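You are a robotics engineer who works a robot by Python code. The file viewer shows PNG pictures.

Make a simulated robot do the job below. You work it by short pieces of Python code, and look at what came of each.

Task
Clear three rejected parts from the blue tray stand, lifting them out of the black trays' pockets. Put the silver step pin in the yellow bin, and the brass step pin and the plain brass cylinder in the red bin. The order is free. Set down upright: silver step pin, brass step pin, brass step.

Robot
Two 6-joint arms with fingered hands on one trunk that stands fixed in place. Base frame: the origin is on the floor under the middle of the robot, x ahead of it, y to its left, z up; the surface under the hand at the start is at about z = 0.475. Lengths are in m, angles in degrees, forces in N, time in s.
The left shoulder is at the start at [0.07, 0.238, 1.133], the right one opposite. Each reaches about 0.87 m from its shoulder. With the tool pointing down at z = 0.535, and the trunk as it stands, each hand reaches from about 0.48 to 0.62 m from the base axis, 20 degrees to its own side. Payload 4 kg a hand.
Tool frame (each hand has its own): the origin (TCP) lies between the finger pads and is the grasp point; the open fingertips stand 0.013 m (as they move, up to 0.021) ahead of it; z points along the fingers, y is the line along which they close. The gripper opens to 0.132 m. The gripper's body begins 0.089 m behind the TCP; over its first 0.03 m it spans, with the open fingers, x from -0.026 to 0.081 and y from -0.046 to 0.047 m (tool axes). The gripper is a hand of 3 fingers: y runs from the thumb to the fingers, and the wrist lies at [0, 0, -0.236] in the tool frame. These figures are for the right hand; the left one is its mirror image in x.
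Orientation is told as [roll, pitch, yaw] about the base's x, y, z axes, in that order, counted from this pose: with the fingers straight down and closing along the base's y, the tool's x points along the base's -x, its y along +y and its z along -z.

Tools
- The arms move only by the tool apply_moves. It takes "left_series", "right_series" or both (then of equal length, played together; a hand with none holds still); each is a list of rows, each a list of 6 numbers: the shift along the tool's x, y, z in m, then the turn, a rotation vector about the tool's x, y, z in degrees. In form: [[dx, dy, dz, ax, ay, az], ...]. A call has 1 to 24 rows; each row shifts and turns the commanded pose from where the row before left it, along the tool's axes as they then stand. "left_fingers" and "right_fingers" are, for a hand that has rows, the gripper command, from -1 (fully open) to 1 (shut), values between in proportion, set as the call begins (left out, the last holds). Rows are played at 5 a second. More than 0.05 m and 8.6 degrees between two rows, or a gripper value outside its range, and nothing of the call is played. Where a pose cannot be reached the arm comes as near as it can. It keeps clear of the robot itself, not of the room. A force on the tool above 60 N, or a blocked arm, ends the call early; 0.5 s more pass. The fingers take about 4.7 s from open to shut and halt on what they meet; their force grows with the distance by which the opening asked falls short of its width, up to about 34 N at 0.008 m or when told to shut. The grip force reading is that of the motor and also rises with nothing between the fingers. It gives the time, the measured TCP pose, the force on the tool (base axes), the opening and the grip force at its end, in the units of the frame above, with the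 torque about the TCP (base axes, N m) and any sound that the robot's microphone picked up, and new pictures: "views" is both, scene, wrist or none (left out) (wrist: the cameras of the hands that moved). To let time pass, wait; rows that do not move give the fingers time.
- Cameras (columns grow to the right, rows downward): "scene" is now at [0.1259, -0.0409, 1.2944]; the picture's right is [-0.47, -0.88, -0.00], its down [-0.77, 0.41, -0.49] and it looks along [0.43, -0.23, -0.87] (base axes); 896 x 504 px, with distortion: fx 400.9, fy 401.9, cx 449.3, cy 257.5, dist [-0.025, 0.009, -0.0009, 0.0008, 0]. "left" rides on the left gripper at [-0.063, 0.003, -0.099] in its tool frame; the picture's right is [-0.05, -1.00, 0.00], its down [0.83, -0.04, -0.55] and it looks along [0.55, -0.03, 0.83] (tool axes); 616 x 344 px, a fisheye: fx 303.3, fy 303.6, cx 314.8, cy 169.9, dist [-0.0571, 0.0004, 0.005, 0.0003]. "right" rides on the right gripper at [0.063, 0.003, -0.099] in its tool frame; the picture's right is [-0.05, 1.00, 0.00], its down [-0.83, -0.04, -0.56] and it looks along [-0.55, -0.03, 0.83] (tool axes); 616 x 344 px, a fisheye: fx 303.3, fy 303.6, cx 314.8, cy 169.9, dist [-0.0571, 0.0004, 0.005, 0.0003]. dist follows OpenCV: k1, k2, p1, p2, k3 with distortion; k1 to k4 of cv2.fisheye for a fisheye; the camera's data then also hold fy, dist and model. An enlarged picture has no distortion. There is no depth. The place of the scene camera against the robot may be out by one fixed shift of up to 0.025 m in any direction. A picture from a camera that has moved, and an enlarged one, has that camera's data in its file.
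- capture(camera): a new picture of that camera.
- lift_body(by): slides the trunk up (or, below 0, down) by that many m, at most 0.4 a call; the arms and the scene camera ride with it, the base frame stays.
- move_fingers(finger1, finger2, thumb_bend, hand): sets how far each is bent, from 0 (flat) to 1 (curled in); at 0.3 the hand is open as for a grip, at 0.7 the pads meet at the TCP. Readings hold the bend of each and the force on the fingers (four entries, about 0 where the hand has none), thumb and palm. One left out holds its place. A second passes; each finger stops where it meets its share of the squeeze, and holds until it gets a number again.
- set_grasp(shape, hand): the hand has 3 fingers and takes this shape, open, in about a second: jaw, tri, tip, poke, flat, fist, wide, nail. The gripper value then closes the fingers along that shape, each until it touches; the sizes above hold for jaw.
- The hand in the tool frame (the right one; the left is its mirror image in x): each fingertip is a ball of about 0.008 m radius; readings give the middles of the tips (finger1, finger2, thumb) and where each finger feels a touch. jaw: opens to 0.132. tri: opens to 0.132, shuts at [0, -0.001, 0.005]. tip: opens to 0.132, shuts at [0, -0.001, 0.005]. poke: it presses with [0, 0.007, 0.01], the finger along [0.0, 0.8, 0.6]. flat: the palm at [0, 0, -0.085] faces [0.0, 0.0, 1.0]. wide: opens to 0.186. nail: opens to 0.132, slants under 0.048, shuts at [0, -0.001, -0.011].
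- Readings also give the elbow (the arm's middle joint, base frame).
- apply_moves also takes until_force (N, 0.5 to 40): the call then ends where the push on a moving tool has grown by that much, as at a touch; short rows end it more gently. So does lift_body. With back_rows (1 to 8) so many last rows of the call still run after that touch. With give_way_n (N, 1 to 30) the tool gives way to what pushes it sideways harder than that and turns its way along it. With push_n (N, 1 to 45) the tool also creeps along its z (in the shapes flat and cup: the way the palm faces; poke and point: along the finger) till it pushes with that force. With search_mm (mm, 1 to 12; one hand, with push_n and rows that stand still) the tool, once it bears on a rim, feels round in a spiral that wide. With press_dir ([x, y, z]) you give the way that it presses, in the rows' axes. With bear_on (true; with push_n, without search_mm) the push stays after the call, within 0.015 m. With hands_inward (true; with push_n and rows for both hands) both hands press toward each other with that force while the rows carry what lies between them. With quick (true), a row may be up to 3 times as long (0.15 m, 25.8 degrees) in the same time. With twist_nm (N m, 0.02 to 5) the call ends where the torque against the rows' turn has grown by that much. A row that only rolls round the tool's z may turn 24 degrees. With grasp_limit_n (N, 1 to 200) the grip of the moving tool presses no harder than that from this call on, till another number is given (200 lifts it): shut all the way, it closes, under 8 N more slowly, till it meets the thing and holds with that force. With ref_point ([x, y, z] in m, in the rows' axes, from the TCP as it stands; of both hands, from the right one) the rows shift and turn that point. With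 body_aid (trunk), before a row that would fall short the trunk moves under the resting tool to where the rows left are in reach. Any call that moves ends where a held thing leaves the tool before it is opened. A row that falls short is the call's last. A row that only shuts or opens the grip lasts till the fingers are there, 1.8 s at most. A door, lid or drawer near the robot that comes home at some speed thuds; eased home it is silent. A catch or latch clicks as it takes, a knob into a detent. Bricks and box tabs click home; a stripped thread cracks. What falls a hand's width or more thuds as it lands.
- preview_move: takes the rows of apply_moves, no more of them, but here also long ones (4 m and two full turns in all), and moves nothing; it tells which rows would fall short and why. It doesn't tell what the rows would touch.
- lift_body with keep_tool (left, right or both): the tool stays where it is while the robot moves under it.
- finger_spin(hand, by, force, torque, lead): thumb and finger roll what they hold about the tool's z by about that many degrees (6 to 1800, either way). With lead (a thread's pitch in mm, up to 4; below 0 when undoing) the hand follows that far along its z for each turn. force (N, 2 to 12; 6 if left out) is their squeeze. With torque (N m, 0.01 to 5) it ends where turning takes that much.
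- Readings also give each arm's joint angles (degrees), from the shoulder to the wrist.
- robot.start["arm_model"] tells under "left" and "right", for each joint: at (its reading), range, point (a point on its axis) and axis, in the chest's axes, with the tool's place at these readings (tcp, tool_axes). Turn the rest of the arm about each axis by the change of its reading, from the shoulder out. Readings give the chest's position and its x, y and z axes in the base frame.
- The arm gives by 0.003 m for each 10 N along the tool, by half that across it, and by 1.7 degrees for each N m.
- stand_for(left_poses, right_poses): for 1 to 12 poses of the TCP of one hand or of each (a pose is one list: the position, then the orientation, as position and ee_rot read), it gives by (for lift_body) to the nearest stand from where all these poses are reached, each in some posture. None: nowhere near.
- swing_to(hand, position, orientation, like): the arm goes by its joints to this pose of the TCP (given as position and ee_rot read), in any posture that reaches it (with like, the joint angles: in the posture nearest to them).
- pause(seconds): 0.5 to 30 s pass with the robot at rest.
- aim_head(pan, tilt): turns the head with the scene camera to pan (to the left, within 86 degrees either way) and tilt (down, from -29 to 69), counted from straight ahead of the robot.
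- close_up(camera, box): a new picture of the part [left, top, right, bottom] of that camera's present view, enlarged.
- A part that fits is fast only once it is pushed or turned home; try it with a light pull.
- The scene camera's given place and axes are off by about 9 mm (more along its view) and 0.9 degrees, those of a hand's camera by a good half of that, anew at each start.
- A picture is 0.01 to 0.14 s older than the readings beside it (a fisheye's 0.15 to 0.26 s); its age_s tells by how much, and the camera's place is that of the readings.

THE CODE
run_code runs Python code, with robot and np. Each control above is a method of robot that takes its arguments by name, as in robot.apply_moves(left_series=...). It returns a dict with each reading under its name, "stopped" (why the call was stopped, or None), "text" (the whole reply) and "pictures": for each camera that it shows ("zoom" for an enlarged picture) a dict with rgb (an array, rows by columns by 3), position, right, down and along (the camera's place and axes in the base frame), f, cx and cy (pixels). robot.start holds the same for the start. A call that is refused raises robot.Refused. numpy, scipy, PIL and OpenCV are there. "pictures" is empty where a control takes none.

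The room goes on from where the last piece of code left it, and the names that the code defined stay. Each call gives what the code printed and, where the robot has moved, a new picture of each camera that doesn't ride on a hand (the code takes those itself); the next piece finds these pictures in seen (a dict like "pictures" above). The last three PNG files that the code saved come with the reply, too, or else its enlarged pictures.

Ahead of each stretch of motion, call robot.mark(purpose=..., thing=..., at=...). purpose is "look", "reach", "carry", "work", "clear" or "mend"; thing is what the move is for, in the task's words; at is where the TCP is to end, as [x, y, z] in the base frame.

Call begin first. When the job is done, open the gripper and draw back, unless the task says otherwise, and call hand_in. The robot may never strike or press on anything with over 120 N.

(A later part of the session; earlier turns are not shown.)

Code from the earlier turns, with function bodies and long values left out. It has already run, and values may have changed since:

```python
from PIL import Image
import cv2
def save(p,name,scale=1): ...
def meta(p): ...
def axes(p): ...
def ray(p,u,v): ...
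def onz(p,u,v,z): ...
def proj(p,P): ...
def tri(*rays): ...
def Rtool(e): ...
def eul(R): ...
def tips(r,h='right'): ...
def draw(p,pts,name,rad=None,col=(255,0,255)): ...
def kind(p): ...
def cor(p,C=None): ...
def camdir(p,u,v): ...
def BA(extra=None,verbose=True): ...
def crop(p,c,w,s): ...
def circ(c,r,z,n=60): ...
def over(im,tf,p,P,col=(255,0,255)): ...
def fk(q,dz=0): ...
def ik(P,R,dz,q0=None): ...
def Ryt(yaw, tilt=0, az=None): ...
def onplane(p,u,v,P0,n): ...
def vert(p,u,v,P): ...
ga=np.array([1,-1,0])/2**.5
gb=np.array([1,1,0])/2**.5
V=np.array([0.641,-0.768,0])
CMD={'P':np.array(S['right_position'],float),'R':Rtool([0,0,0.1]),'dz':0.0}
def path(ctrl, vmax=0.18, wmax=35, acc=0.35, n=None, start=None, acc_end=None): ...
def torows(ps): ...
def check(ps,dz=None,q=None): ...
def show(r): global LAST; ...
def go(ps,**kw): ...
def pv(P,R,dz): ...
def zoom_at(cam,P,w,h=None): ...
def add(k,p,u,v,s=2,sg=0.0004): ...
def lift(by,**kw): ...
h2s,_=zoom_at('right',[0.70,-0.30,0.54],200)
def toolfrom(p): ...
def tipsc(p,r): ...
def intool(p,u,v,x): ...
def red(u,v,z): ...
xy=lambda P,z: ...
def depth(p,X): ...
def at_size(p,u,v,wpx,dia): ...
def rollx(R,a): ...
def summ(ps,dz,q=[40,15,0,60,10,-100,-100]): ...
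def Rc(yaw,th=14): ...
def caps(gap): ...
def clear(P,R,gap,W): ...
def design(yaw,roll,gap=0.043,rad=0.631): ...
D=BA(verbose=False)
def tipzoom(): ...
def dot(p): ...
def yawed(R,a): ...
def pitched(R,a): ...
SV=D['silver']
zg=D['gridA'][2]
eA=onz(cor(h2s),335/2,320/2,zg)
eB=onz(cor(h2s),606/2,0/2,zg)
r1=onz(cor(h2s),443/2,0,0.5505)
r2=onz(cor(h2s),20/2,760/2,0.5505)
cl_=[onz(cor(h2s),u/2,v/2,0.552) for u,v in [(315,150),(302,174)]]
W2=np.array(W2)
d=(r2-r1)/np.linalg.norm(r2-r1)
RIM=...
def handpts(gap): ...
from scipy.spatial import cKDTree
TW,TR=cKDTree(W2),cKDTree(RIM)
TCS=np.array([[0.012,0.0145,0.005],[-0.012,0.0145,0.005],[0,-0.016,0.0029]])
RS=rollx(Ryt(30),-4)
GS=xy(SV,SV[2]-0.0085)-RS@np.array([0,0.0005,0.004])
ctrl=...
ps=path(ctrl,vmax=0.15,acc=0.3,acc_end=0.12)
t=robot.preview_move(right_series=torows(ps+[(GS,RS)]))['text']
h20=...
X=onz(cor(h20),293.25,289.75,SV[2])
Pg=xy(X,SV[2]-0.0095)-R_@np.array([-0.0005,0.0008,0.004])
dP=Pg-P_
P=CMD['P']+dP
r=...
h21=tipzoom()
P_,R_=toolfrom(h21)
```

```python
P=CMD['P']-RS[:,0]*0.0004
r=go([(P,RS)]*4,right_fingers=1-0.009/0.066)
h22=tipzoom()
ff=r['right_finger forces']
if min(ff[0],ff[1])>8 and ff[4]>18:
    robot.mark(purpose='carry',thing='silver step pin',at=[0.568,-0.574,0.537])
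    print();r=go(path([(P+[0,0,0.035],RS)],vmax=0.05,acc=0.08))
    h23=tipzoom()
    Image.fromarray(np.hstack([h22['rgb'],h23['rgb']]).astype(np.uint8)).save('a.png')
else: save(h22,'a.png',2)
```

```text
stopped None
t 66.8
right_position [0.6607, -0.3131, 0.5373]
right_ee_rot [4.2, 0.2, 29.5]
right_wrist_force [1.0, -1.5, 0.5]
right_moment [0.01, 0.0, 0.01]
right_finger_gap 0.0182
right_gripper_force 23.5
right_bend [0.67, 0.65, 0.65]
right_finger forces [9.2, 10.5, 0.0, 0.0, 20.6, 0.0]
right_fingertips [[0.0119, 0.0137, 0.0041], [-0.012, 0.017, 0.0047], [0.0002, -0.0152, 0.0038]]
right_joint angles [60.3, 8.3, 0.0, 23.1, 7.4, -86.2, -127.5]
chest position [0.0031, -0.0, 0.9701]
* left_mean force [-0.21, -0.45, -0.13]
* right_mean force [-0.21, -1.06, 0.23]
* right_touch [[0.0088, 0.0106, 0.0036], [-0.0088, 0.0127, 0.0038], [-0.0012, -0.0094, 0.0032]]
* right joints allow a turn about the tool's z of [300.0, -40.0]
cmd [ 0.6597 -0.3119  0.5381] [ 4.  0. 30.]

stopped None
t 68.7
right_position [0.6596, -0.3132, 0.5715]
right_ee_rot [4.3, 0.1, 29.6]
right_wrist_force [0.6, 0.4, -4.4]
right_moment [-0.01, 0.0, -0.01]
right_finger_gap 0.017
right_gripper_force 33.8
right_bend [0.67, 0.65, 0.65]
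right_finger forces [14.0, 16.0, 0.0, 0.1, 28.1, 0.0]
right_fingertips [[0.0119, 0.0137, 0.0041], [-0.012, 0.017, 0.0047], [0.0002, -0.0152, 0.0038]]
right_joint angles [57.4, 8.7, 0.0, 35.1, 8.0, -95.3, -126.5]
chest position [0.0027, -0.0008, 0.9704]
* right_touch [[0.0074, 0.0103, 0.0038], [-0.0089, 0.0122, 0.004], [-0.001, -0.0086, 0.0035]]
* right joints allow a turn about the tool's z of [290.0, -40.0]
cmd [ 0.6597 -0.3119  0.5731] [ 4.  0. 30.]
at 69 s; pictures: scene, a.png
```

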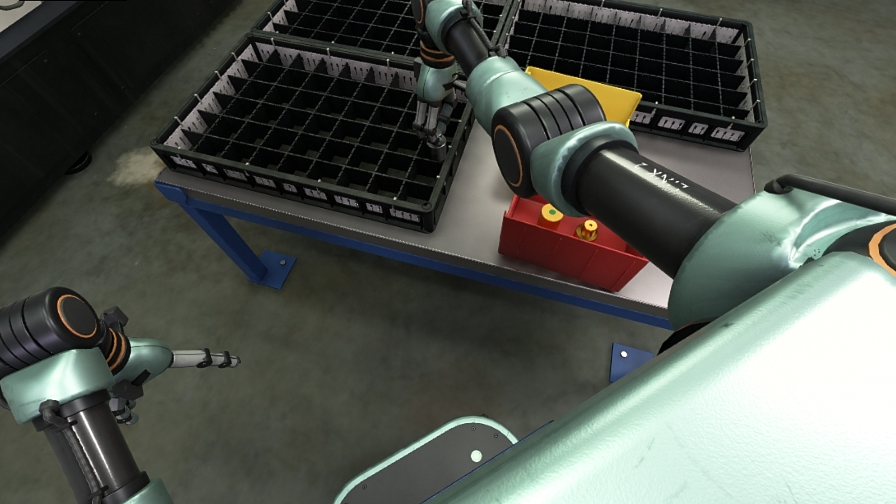

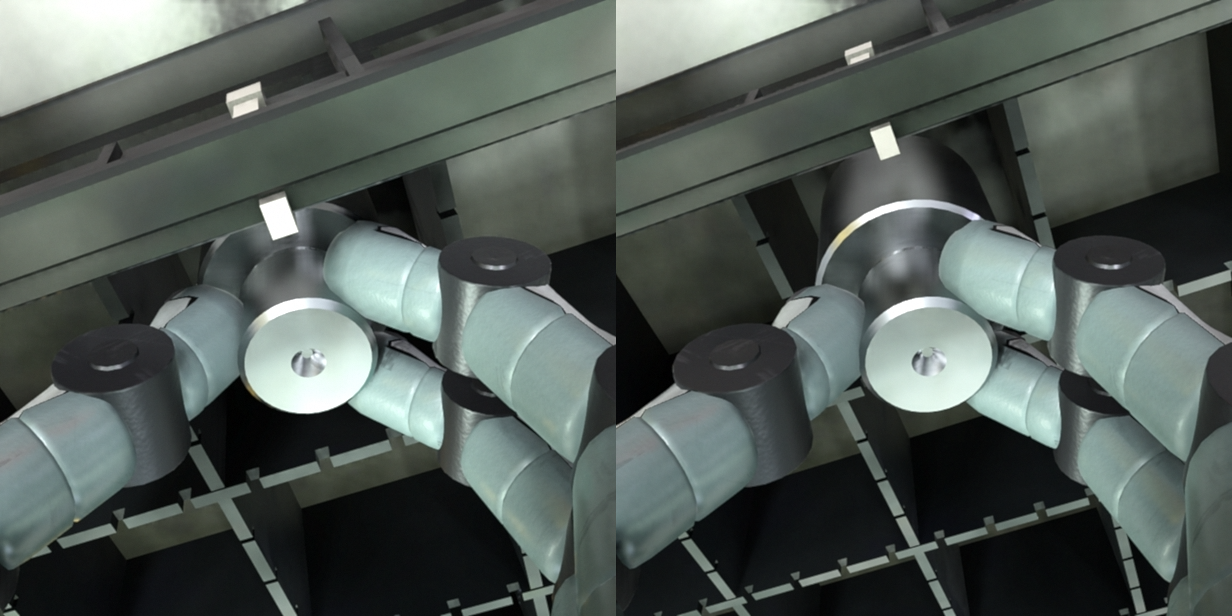

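```python
def shift(a,b,box):
    x0,y0,x1,y1=box;g=lambda p:cv2.GaussianBlur(cv2.cvtColor(p['rgb'].astype(np.uint8),cv2.COLOR_RGB2GRAY).astype(np.float32),(0,0),1)
    up=lambda i:cv2.resize(i,None,fx=5,fy=5,interpolation=cv2.INTER_CUBIC)
    m=cv2.matchTemplate(up(g(b)[y0-12:y1+12,x0-12:x1+12]),up(g(a)[y0:y1,x0:x1]),cv2.TM_CCOEFF_NORMED)
    _,mx,_,l=cv2.minMaxLoc(m);return round(l[0]/5-12,1),round(l[1]/5-12,1),round(mx,2)
BX={'top':(270,325,355,415),'shoulder':(235,195,335,228),'f1':(440,238,545,290),'f2':(440,372,490,410),'thumb':(62,325,175,390)}
r=robot.pause(seconds=2.0);show(r)
h24=tipzoom()
print({k:shift(h23,h24,b) for k,b in BX.items()})
Image.fromarray(np.hstack([h23['rgb'],h24['rgb']]).astype(np.uint8)).save('a.png')
```

```text
stopped None
t 70.7
right_position [0.6598, -0.3129, 0.5715]
right_ee_rot [4.3, 0.1, 29.6]
right_wrist_force [-1.0, 0.3, -4.5]
right_moment [-0.04, -0.03, -0.01]
right_finger_gap 0.017
right_gripper_force 33.9
right_bend [0.67, 0.65, 0.65]
right_finger forces [14.1, 16.0, 0.0, 0.0, 28.0, 0.0]
right_fingertips [[0.0119, 0.0137, 0.0041], [-0.012, 0.017, 0.0047], [0.0002, -0.0152, 0.0038]]
right_joint angles [57.4, 8.7, 0.0, 35.0, 8.0, -95.3, -126.5]
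chest position [0.0027, -0.0007, 0.9704]
* left_mean force [-0.03, 0.08, -0.1]
* right_mean force [-0.04, 0.0, -4.74]
* right_touch [[0.0078, 0.0108, 0.0042], [-0.0091, 0.0122, 0.0047], [-0.0011, -0.0093, 0.0035]]
{'top': (0.0, 0.0, 1.0), 'shoulder': (0.0, 0.0, 1.0), 'f1': (0.2, 0.0, 1.0), 'f2': (0.0, 0.0, 1.0), 'thumb': (0.0, 0.0, 1.0)}
at 71 s; pictures: scene, a.png
```

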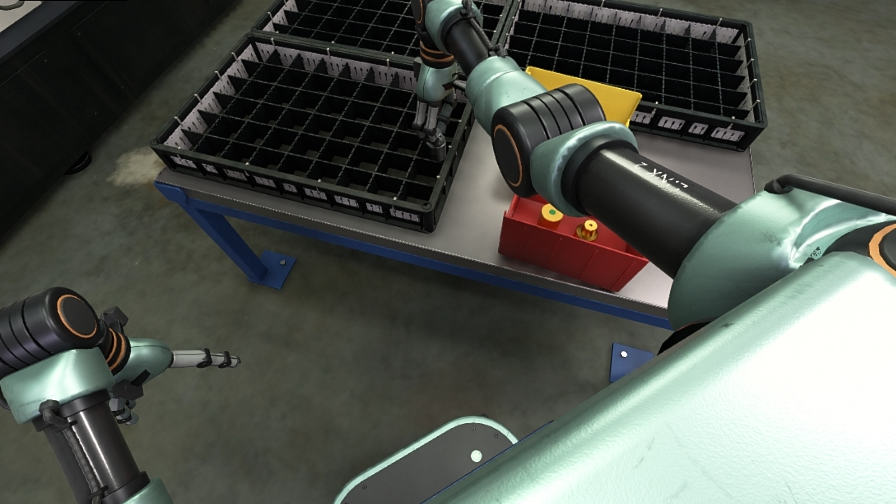

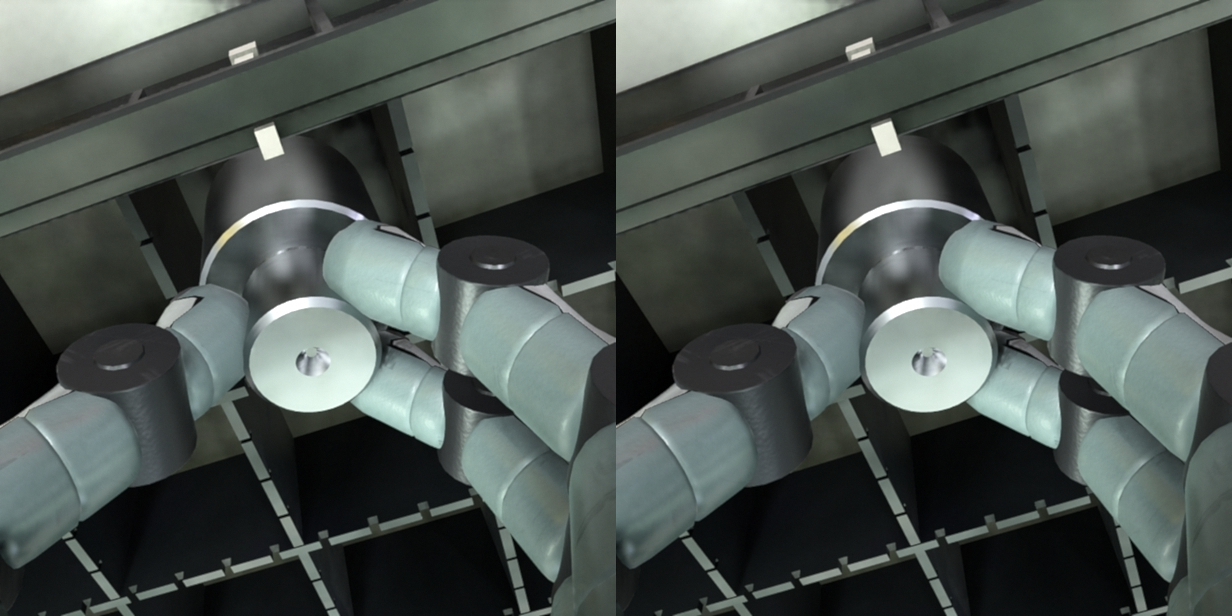

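```python
P=CMD['P'].copy(); RY=yawed(RS,-50); PY=np.array([0.567,-0.572,0.538])
A=np.array([0.658,-0.335,0.664])
ps1=path([(xy(P,0.645),RS),(A,yawed(RS,-4))],vmax=0.06,acc=0.1)
ps2=path([(np.array([0.648,-0.39,0.682]),yawed(RS,-14)),(np.array([0.615,-0.50,0.682]),yawed(RS,-36)),(xy(PY,0.68),RY),(xy(PY,0.635),RY)],vmax=0.07,acc=0.1,n=24,start=ps1[-1])
check(ps1+ps2+[(PY-[0,0,0.005],RY)])
r=go(ps1);h25=tipzoom();sh={k:shift(h24,h25,b) for k,b in BX.items()};print(sh)
t=robot.preview_move(right_series=torows(ps2))['text'];print(t)
if not r['stopped'] and max(abs(sh['top'][0]),abs(sh['top'][1]))<2.5 and t.startswith('every'):
    print();r=go(ps2);h26=tipzoom();print({k:shift(h24,h26,b) for k,b in BX.items()})
    Image.fromarray(np.hstack([h25['rgb'],h26['rgb']]).astype(np.uint8)).save('a.png')
    h26f=robot.capture(camera='right')['pictures']['right'];h26f['cam']='right';save(h26f,'b.png',2)
else: Image.fromarray(np.hstack([h24['rgb'],h25['rgb']]).astype(np.uint8)).save('a.png')
```

```text
[ 0.6597 -0.3119  0.5754] [ 4.  0. 30.] [  57.    9.   35.    8.  -95. -127.] 0.0
[ 0.6597 -0.312   0.5816] [ 4.  0. 30.] [  57.    9.   37.    8.  -97. -127.] 0.0
[ 0.6597 -0.3123  0.5918] [ 4.   0.  29.9] [  57.    9.   39.    8.  -98. -126.] 0.0
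[ 0.6596 -0.3131  0.6036] [ 4.   0.  29.8] [  57.    9.   40.    8. -100. -126.] 0.0
[ 0.6595 -0.3145  0.6154] [ 4.  -0.  29.5] [  57.    9.   42.    8. -102. -126.] 0.0
[ 0.6593 -0.3166  0.6271] [ 4.   0.  29.2] [  58.   10.   43.    8. -104. -126.] 0.0
[ 0.6591 -0.3196  0.6385] [ 4.   0.  28.7] [  58.   10.   45.    9. -106. -125.] 0.0
[ 0.6588 -0.324   0.6495] [ 4.  -0.  27.9] [  59.   10.   45.    9. -107. -125.] 0.0
[ 0.6584 -0.3293  0.658 ] [ 4.  0. 27.] [  59.   11.   46.    9. -108. -124.] 0.0
[ 0.6581 -0.3334  0.6626] [ 4.   0.  26.3] [  60.   12.   46.    9. -108. -124.] 0.0
[ 0.658 -0.335  0.664] [ 4.  0. 26.] [  60.   12.   46.   10. -109. -123.] 0.0
[ 0.6576 -0.3374  0.6648] [ 4.   0.  25.6] [  60.   12.   46.   10. -109. -123.] 0.0
[ 0.6564 -0.3434  0.6667] [ 4.   0.  24.5] [  60.   13.   46.   10. -109. -122.] 0.0
[ 0.6545 -0.3532  0.6695] [ 4.   0.  22.7] [  60.   14.   47.   11. -109. -121.] 0.0
[ 0.6518 -0.3661  0.6727] [ 4.   0.  20.3] [  60.   15.   47.   12. -110. -120.] 0.0
[ 0.6489 -0.3793  0.6756] [ 4.   0.  17.8] [  60.   17.   47.   12. -110. -118.] 0.0
[ 0.6457 -0.3926  0.6779] [ 4.   0.  15.3] [  60.   18.   47.   13. -110. -117.] 0.0
[ 0.6424 -0.4059  0.6797] [ 4.   0.  12.7] [  60.   20.   47.   14. -110. -115.] 0.0
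[ 0.6389 -0.4193  0.681 ] [ 4.   0.  10.1] [  60.   21.   47.   15. -110. -114.] 0.0
[ 0.6351 -0.4326  0.6818] [4.  0.  7.5] [  59.   22.   47.   16. -110. -112.] 0.0
[ 0.6312 -0.4459  0.682 ] [4.  0.  4.8] [  59.   24.   47.   16. -109. -110.] 0.0
[ 0.6271 -0.4591  0.682 ] [4.  0.  2.2] [  59.   25.   47.   17. -109. -109.] 0.0
[ 0.6225 -0.4721  0.6819] [ 4.   0.  -0.4] [  59.   27.   46.   18. -109. -107.] 0.0
[ 0.6175 -0.4851  0.6818] [ 4.  0. -3.] [  59.   28.   46.   19. -109. -106.] 0.0
[ 0.612  -0.4978  0.6817] [ 4.  -0.  -5.5] [  58.   30.   46.   20. -108. -104.] 0.0
[ 0.606  -0.5103  0.6815] [ 4.  0. -8.] [  58.   31.   46.   21. -108. -103.] 0.0
[ 0.5994 -0.5224  0.6813] [  4.    0.  -10.4] [  57.   33.   46.   22. -108. -101.] 0.0
[ 0.5922 -0.5342  0.681 ] [  4.    0.  -12.7] [  57.   34.   47.   23. -108. -100.] 0.0
[ 0.5845 -0.5457  0.6798] [  4.    0.  -14.9] [  56.   36.   47.   24. -108.  -98.] 0.0
[ 0.5773 -0.5565  0.6751] [  4.   0. -17.] [  54.   37.   48.   26. -107.  -97.] 0.0
[ 0.5716 -0.5651  0.666 ] [  4.    0.  -18.7] [  53.   38.   47.   27. -106.  -96.] 0.0
[ 0.5684 -0.57    0.6539] [  4.    0.  -19.6] [  52.   39.   46.   27. -104.  -96.] 0.0
[ 0.5673 -0.5716  0.6438] [  4.    0.  -19.9] [  51.   39.   46.   28. -103.  -96.] 0.0
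[ 0.567  -0.572   0.6375] [  4.   0. -20.] [  51.   38.   45.   28. -102.  -96.] 0.0
[ 0.567 -0.572  0.635] [  4.   0. -20.] [  51.   38.   45.   28. -102.  -96.] 0.0
[ 0.567 -0.572  0.533] [  4.   0. -20.] [  55.   34.   22.   23.  -83. -102.] 0.0
stopped None
t 73.0
right_position [0.6594, -0.3375, 0.6621]
right_ee_rot [4.4, 0.4, 26.0]
right_wrist_force [0.1, -0.2, -4.3]
right_moment [0.0, 0.02, 0.0]
right_finger_gap 0.017
right_gripper_force 34.3
right_bend [0.67, 0.65, 0.65]
right_finger forces [14.7, 15.7, 0.0, 0.0, 28.2, 0.0]
right_fingertips [[0.0119, 0.0137, 0.0041], [-0.012, 0.017, 0.0047], [0.0002, -0.0152, 0.0038]]
right_joint angles [60.4, 11.7, 0.0, 45.3, 9.5, -108.7, -123.5]
chest position [0.0027, -0.0009, 0.9704]
* right_touch [[0.0078, 0.0109, 0.004], [-0.0097, 0.0117, 0.0051], [-0.0017, -0.0088, 0.0036]]
* right joints allow a turn about the tool's z of [290.0, -40.0]
cmd [ 0.658 -0.335  0.664] [ 4.  0. 26.]
{'top': (0.0, 0.0, 0.96), 'shoulder': (-0.2, -0.2, 0.95), 'f1': (0.0, 0.4, 0.93), 'f2': (0.0, 0.2, 1.0), 'thumb': (-0.2, 0.0, 0.92)}
every row is in reach
right fingertips at the last pose, as now bent (base frame): [[0.56, -0.555, 0.632], [0.583, -0.561, 0.631], [0.561, -0.586, 0.631]]

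stopped None
t 78.3
right_position [0.5662, -0.5735, 0.6342]
right_ee_rot [3.8, 0.2, -20.4]
right_wrist_force [-0.9, 0.9, -4.7]
right_moment [-0.01, 0.0, 0.02]
right_finger_gap 0.0171
right_gripper_force 34.1
right_bend [0.67, 0.65, 0.65]
right_finger forces [15.6, 15.5, 0.1, 0.0, 28.7, 0.0]
right_fingertips [[0.0119, 0.0137, 0.0041], [-0.012, 0.017, 0.0047], [0.0002, -0.0152, 0.0038]]
right_joint angles [50.3, 38.5, 0.0, 46.1, 28.0, -102.2, -95.0]
chest position [0.0039, -0.0005, 0.9707]
* right_touch [[0.009, 0.0102, 0.0044], [-0.0089, 0.0123, 0.0048], [-0.0009, -0.0089, 0.0021]]
* right joints allow a turn about the tool's z of [260.0, -70.0]
cmd [ 0.567 -0.572  0.635] [  4.   0. -20.]
{'top': (12.0, -12.0, -0.02), 'shoulder': (0.6, -0.2, 0.62), 'f1': (-5.0, 12.0, 0.16), 'f2': (-2.0, 0.4, 0.89), 'thumb': (12.0, 12.0, 0.11)}
at 78 s; pictures: scene, a.png, b.png
```

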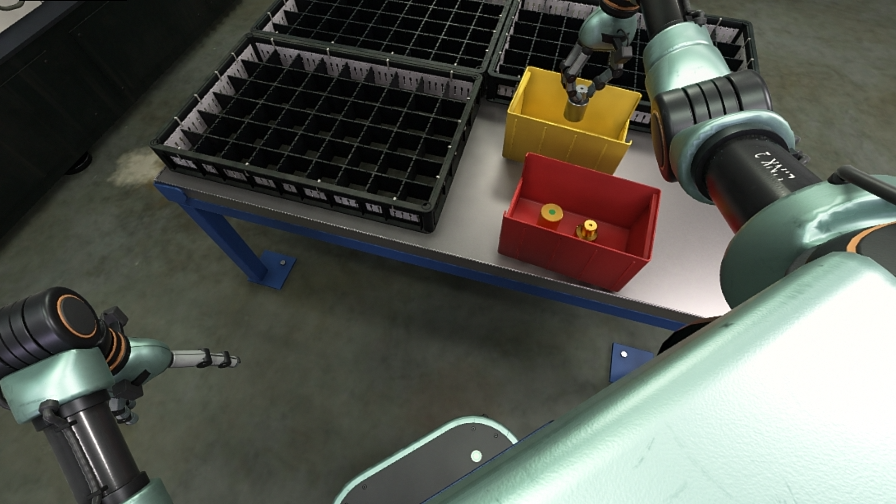

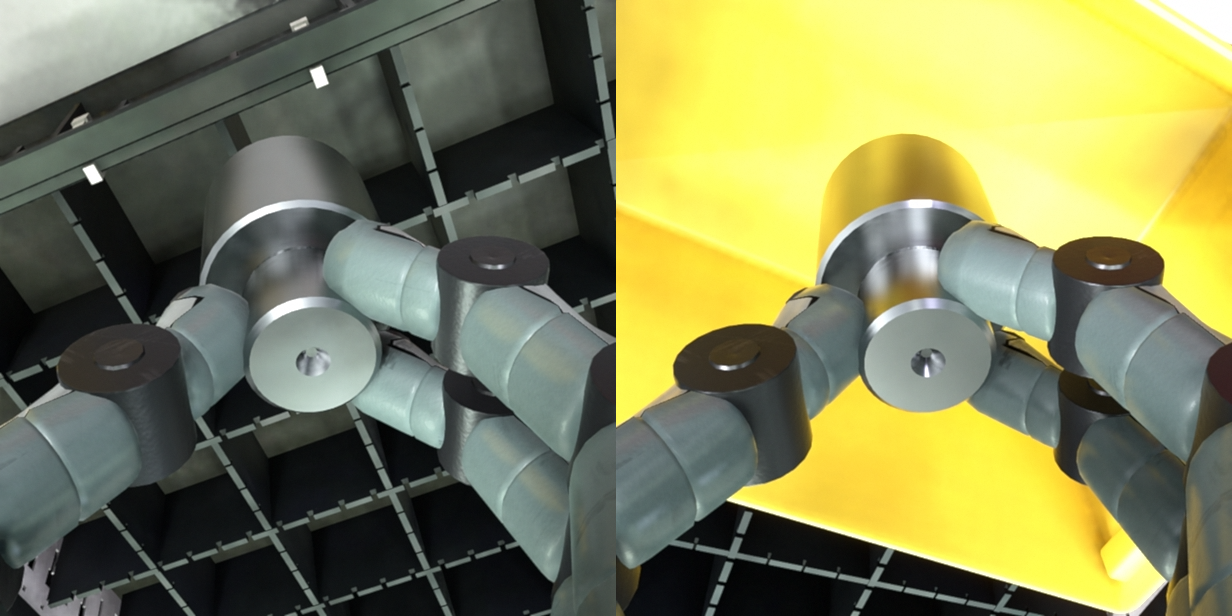

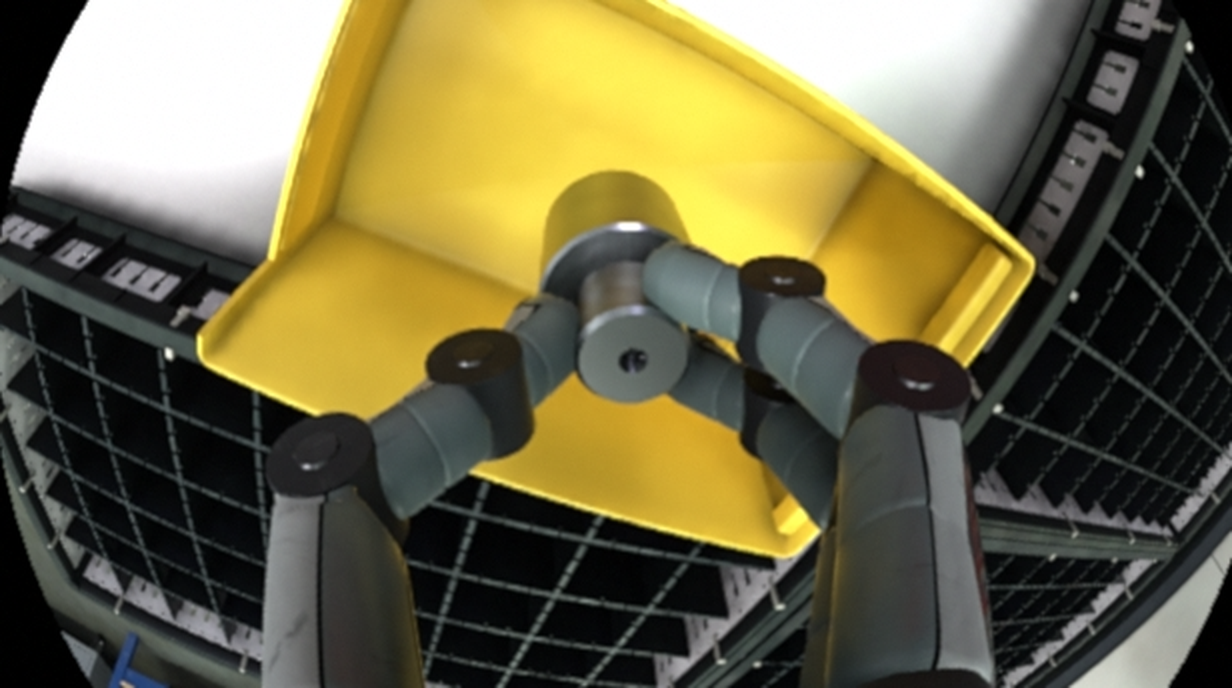

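```python
Pn=toolfrom(h26f)[0]
vs=[(onz(cor(h26f),u/2,v/2,0.6)-Pn)@V for u,v in [(850,118),(640,533)]];print('rims',vs)
if vs[0]<-0.056 and vs[1]>0.056:
    r=go(path([(xy(PY,0.549),RY)],vmax=0.06,acc=0.1,acc_end=0.07))
    if not r['stopped']:
        print();r=go(path([(xy(PY,0.531),RY)],vmax=0.01),until_force=3.5)
    h27=tipzoom();save(h27,'a.png',1.5)
```

```text
rims [np.float64(-0.06386595857594596), np.float64(0.09169090962760484)]
stopped None
t 81.4
right_position [0.5665, -0.5719, 0.5494]
right_ee_rot [3.8, 0.2, -20.3]
right_wrist_force [0.5, 0.6, -4.7]
right_moment [0.01, 0.0, 0.02]
right_finger_gap 0.0171
right_gripper_force 33.9
right_bend [0.67, 0.65, 0.65]
right_finger forces [15.6, 15.5, 0.1, 0.0, 28.8, 0.0]
right_fingertips [[0.0119, 0.0137, 0.0041], [-0.012, 0.017, 0.0047], [0.0002, -0.0152, 0.0038]]
right_joint angles [50.7, 35.2, 0.0, 31.1, 25.3, -88.1, -99.4]
chest position [0.0039, -0.0005, 0.9707]
* right_touch [[0.0078, 0.0094, 0.0035], [-0.0091, 0.0118, 0.0052], [-0.0005, -0.0087, 0.0029]]
* right joints allow a turn about the tool's z of [270.0, -70.0]
cmd [ 0.567 -0.572  0.549] [  4.   0. -20.]

stopped stopped in row 9 (right hand): the force on the tool changed by as much as was asked; the commanded pose now lies on the row's line, as far along as the tool got
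t 83.7
right_position [0.5656, -0.5735, 0.5377]
right_ee_rot [4.0, 0.2, -20.3]
right_wrist_force [0.2, 0.5, -3.9]
right_moment [0.0, 0.0, 0.02]
right_finger_gap 0.0171
right_gripper_force 33.9
right_bend [0.67, 0.65, 0.65]
right_finger forces [15.9, 15.8, 0.0, 0.0, 29.4, 0.1]
right_fingertips [[0.0119, 0.0137, 0.0041], [-0.012, 0.017, 0.0047], [0.0002, -0.0152, 0.0038]]
right_joint angles [51.3, 34.8, 0.0, 28.2, 24.9, -85.8, -100.3]
chest position [0.0037, -0.0003, 0.9707]
* right_touch [[0.0083, 0.01, 0.004], [-0.0088, 0.0116, 0.0059], [-0.001, -0.0091, 0.0027]]
* right joints allow a turn about the tool's z of [270.0, -70.0]
* stopped in row 9 (right hand) the force on the tool changed by as much as was asked; the commanded pose now lies on the row's line, as far along as the tool got
cmd [ 0.5656 -0.5735  0.5377] [  4.   0. -20.]
at 84 s; pictures: scene, a.png
```

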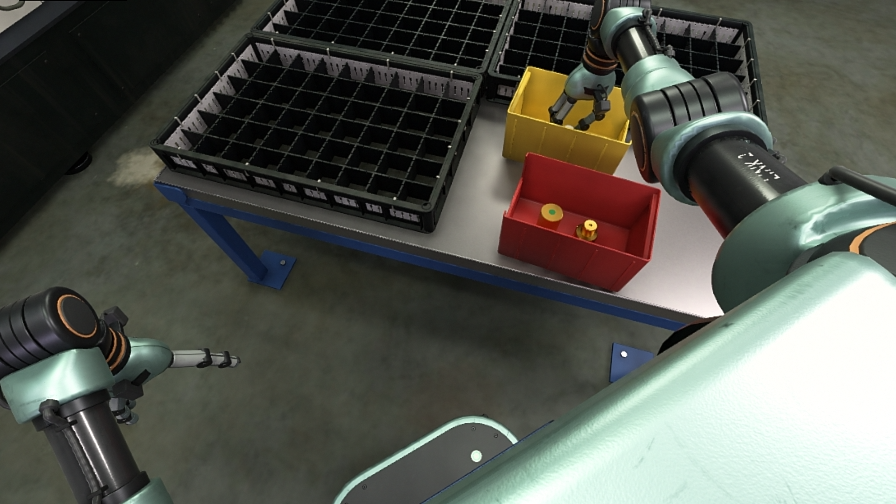

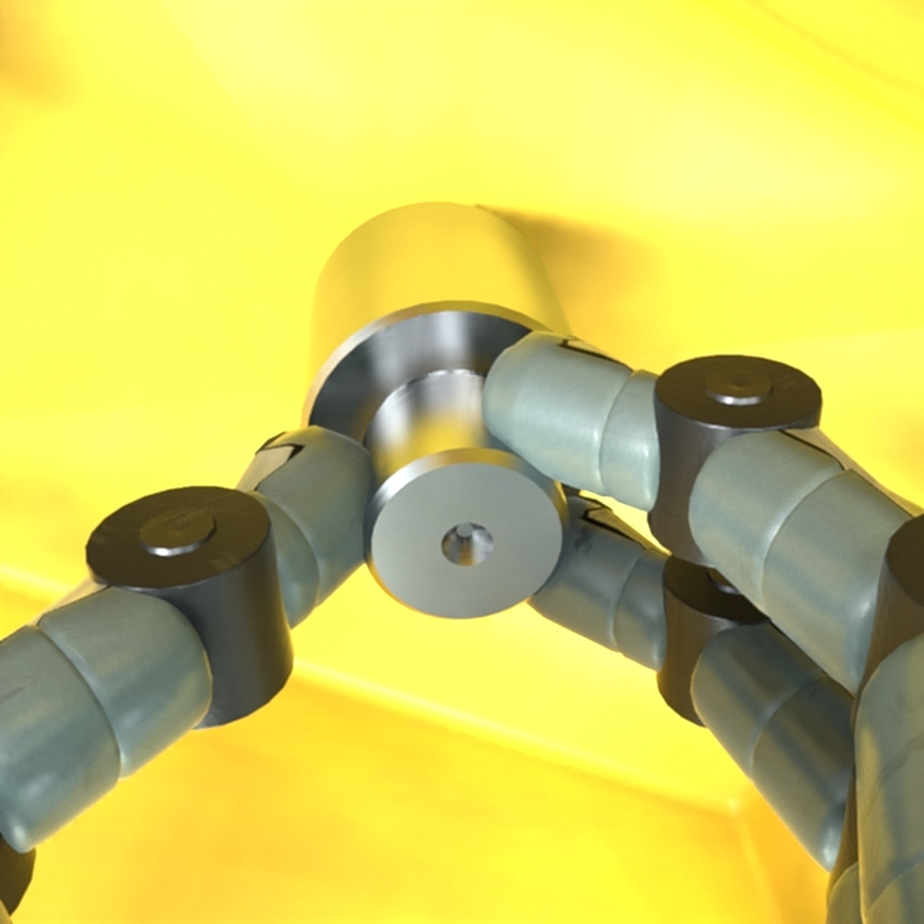

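```python
END=np.array([0.563,-0.568,0.725])
robot.mark(purpose='clear',thing='silver step pin',at=[float(a) for a in END])
r=go([(CMD['P'],CMD['R'])],right_fingers=1-0.036/0.066)
if r['right_finger_gap']>0.032:
    ps=path([(xy(CMD['P'],0.66),RY),(END,Ryt(-20,4))],vmax=0.12,acc=0.3,acc_end=0.04)
    t=robot.preview_move(right_series=torows(ps))['text'];print(len(ps),t)
    if t.startswith('every'): r=go(ps,right_fingers=-1)
e1,e1f=zoom_at('right',xy(PY,0.52),200);save(e1,'a.png',1.5)
print(proj(cor(e1),[0.566,-0.572,0.5435])*1.5)
e2,_=zoom_at('scene',red(0,0.06,0.55),330,240);save(e2,'b.png',1.5)
for k in ['red_NL','red_FL','red_NR','yel_NL','yel_FL','ring0','ring1','ring3']: print(k,proj(cor(e2),D[k])*1.5)
```

```text
stopped None
t 84.8
right_position [0.5657, -0.5732, 0.5382]
right_ee_rot [3.8, 0.0, -20.3]
right_wrist_force [-0.9, 0.1, 0.1]
right_moment [0.0, -0.01, 0.01]
right_finger_gap 0.0361
right_gripper_force 0.0
right_bend [0.6, 0.59, 0.59]
right_finger forces [0.0, 0.0, 0.1, 0.0, 0.0, 0.1]
right_fingertips [[0.0124, 0.0252, 0.0053], [-0.0116, 0.0259, 0.0048], [0.0005, -0.0271, 0.0043]]
right_joint angles [51.4, 34.8, 0.0, 28.1, 24.8, -85.8, -100.3]
chest position [0.0017, -0.0006, 0.9701]
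* left_mean force [0.24, 0.07, 0.05]
* right_mean force [-0.5, 0.23, -0.64]
* right joints allow a turn about the tool's z of [270.0, -70.0]
cmd [ 0.5656 -0.5735  0.5377] [  4.   0. -20.]
17 every row is in reach
right fingertips at the last pose, as now bent (base frame): [[0.563, -0.539, 0.719], [0.585, -0.547, 0.72], [0.556, -0.592, 0.721]]
stopped None
t 88.5
right_position [0.5643, -0.5664, 0.7247]
right_ee_rot [-0.3, -3.6, -20.3]
right_wrist_force [0.3, 0.0, 0.6]
right_moment [0.02, 0.02, 0.02]
right_finger_gap 0.1313
right_gripper_force 0.0
right_bend [0.3, 0.3, 0.3]
right_finger forces [0.0, 0.1, 0.0, 0.0, 0.0, 0.1]
right_fingertips [[0.0127, 0.0737, 0.0045], [-0.0126, 0.0741, 0.0055], [-0.0001, -0.075, 0.0039]]
right_joint angles [51.2, 40.4, 0.0, 61.7, 26.9, -113.7, -90.1]
chest position [0.0017, -0.0006, 0.9701]
* right joints allow a turn about the tool's z of [260.0, -80.0]
cmd [ 0.563 -0.568  0.725] [ -0.  -4. -20.]
[[470.5344 442.0945]]
red_NL [[425.9506 434.5255]]
red_FL [[497.7922 251.9233]]
red_NR [[880.5249 584.5443]]
yel_NL [[435.8903 120.0453]]
yel_FL [[501.0547 -20.7621]]
ring0 [[179.3202 414.5386]]
ring1 [[335.8598  10.7251]]
ring3 [[390.1602  -4.6037]]
at 89 s; pictures: scene, a.png, b.png
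```

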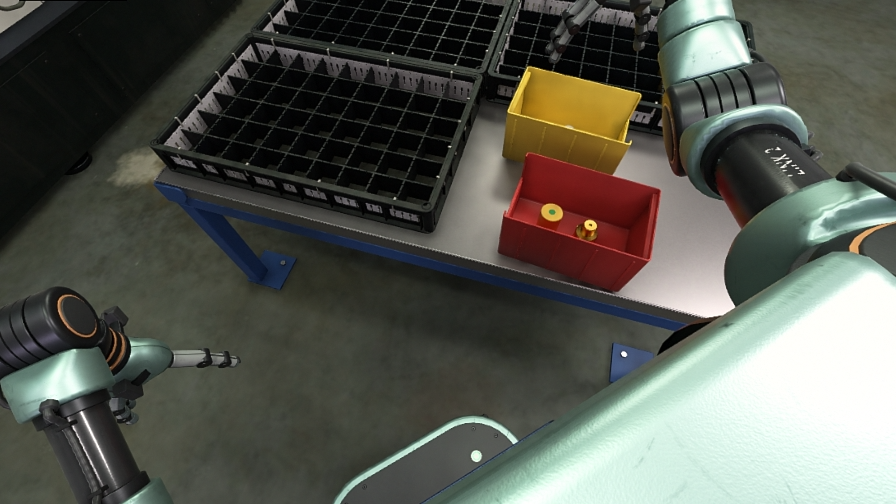

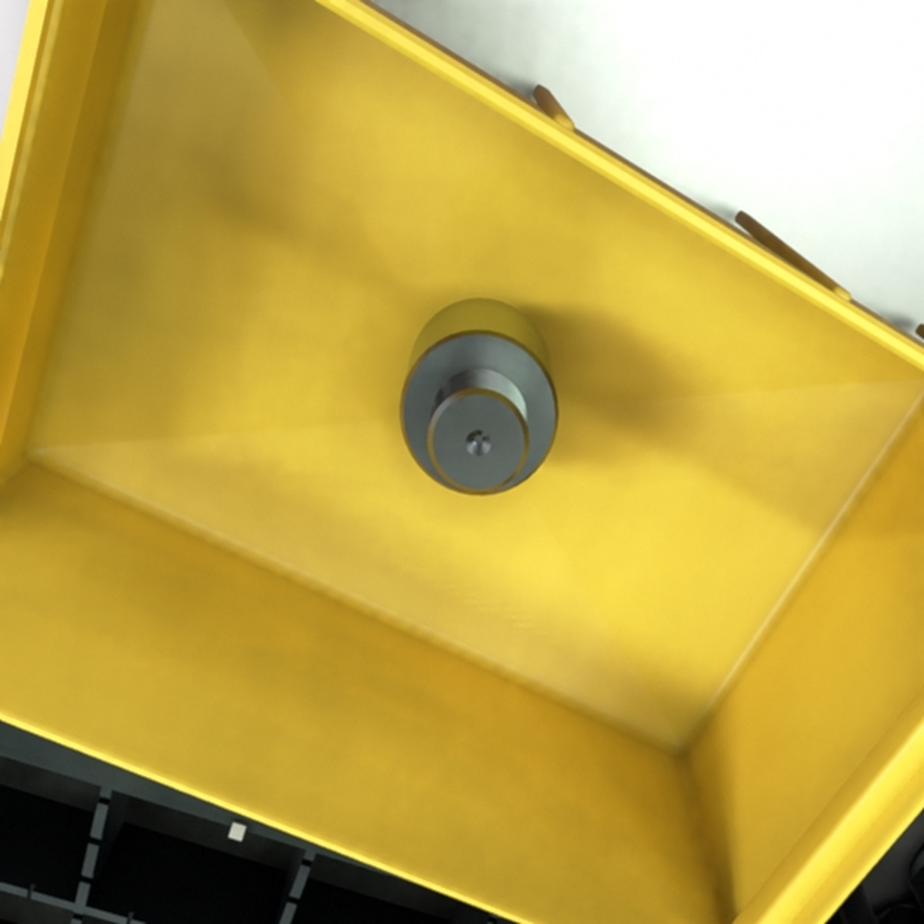

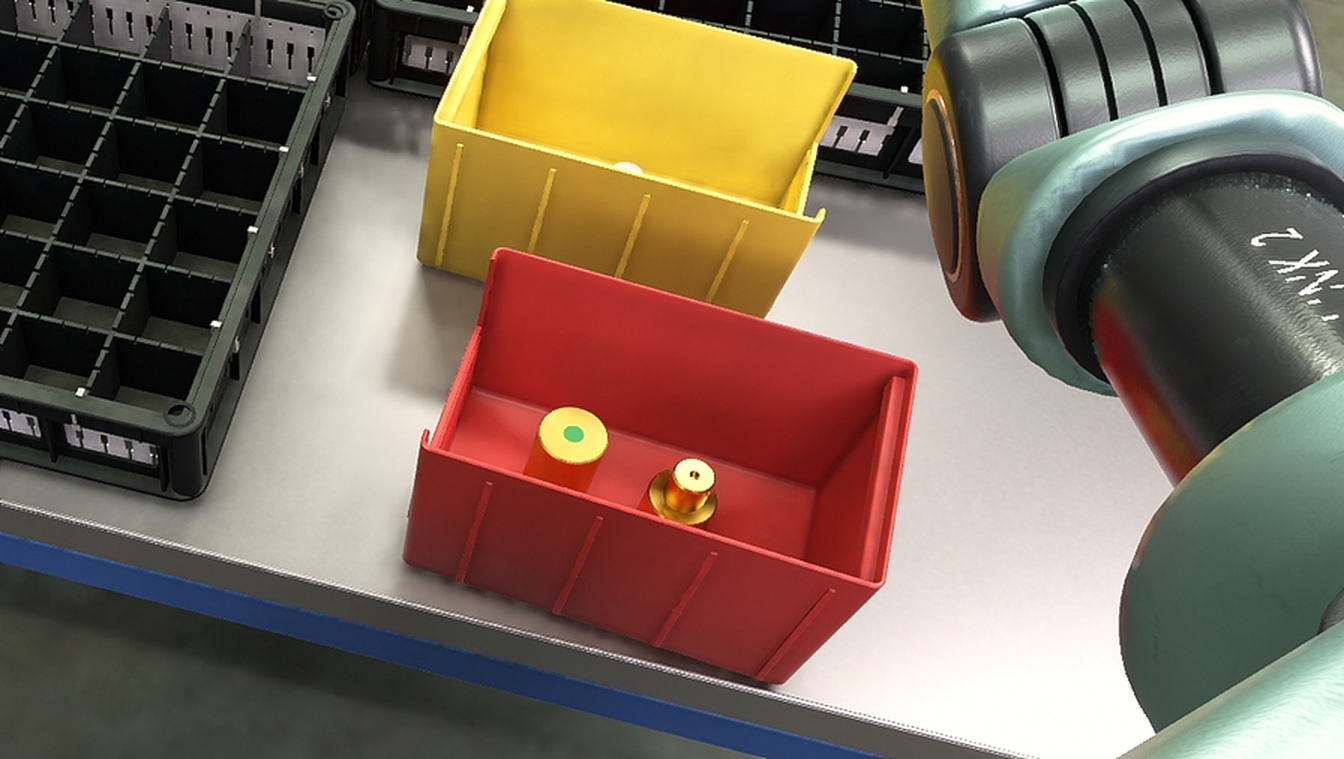

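Request:
hand_in()

```text
Handed in.
```

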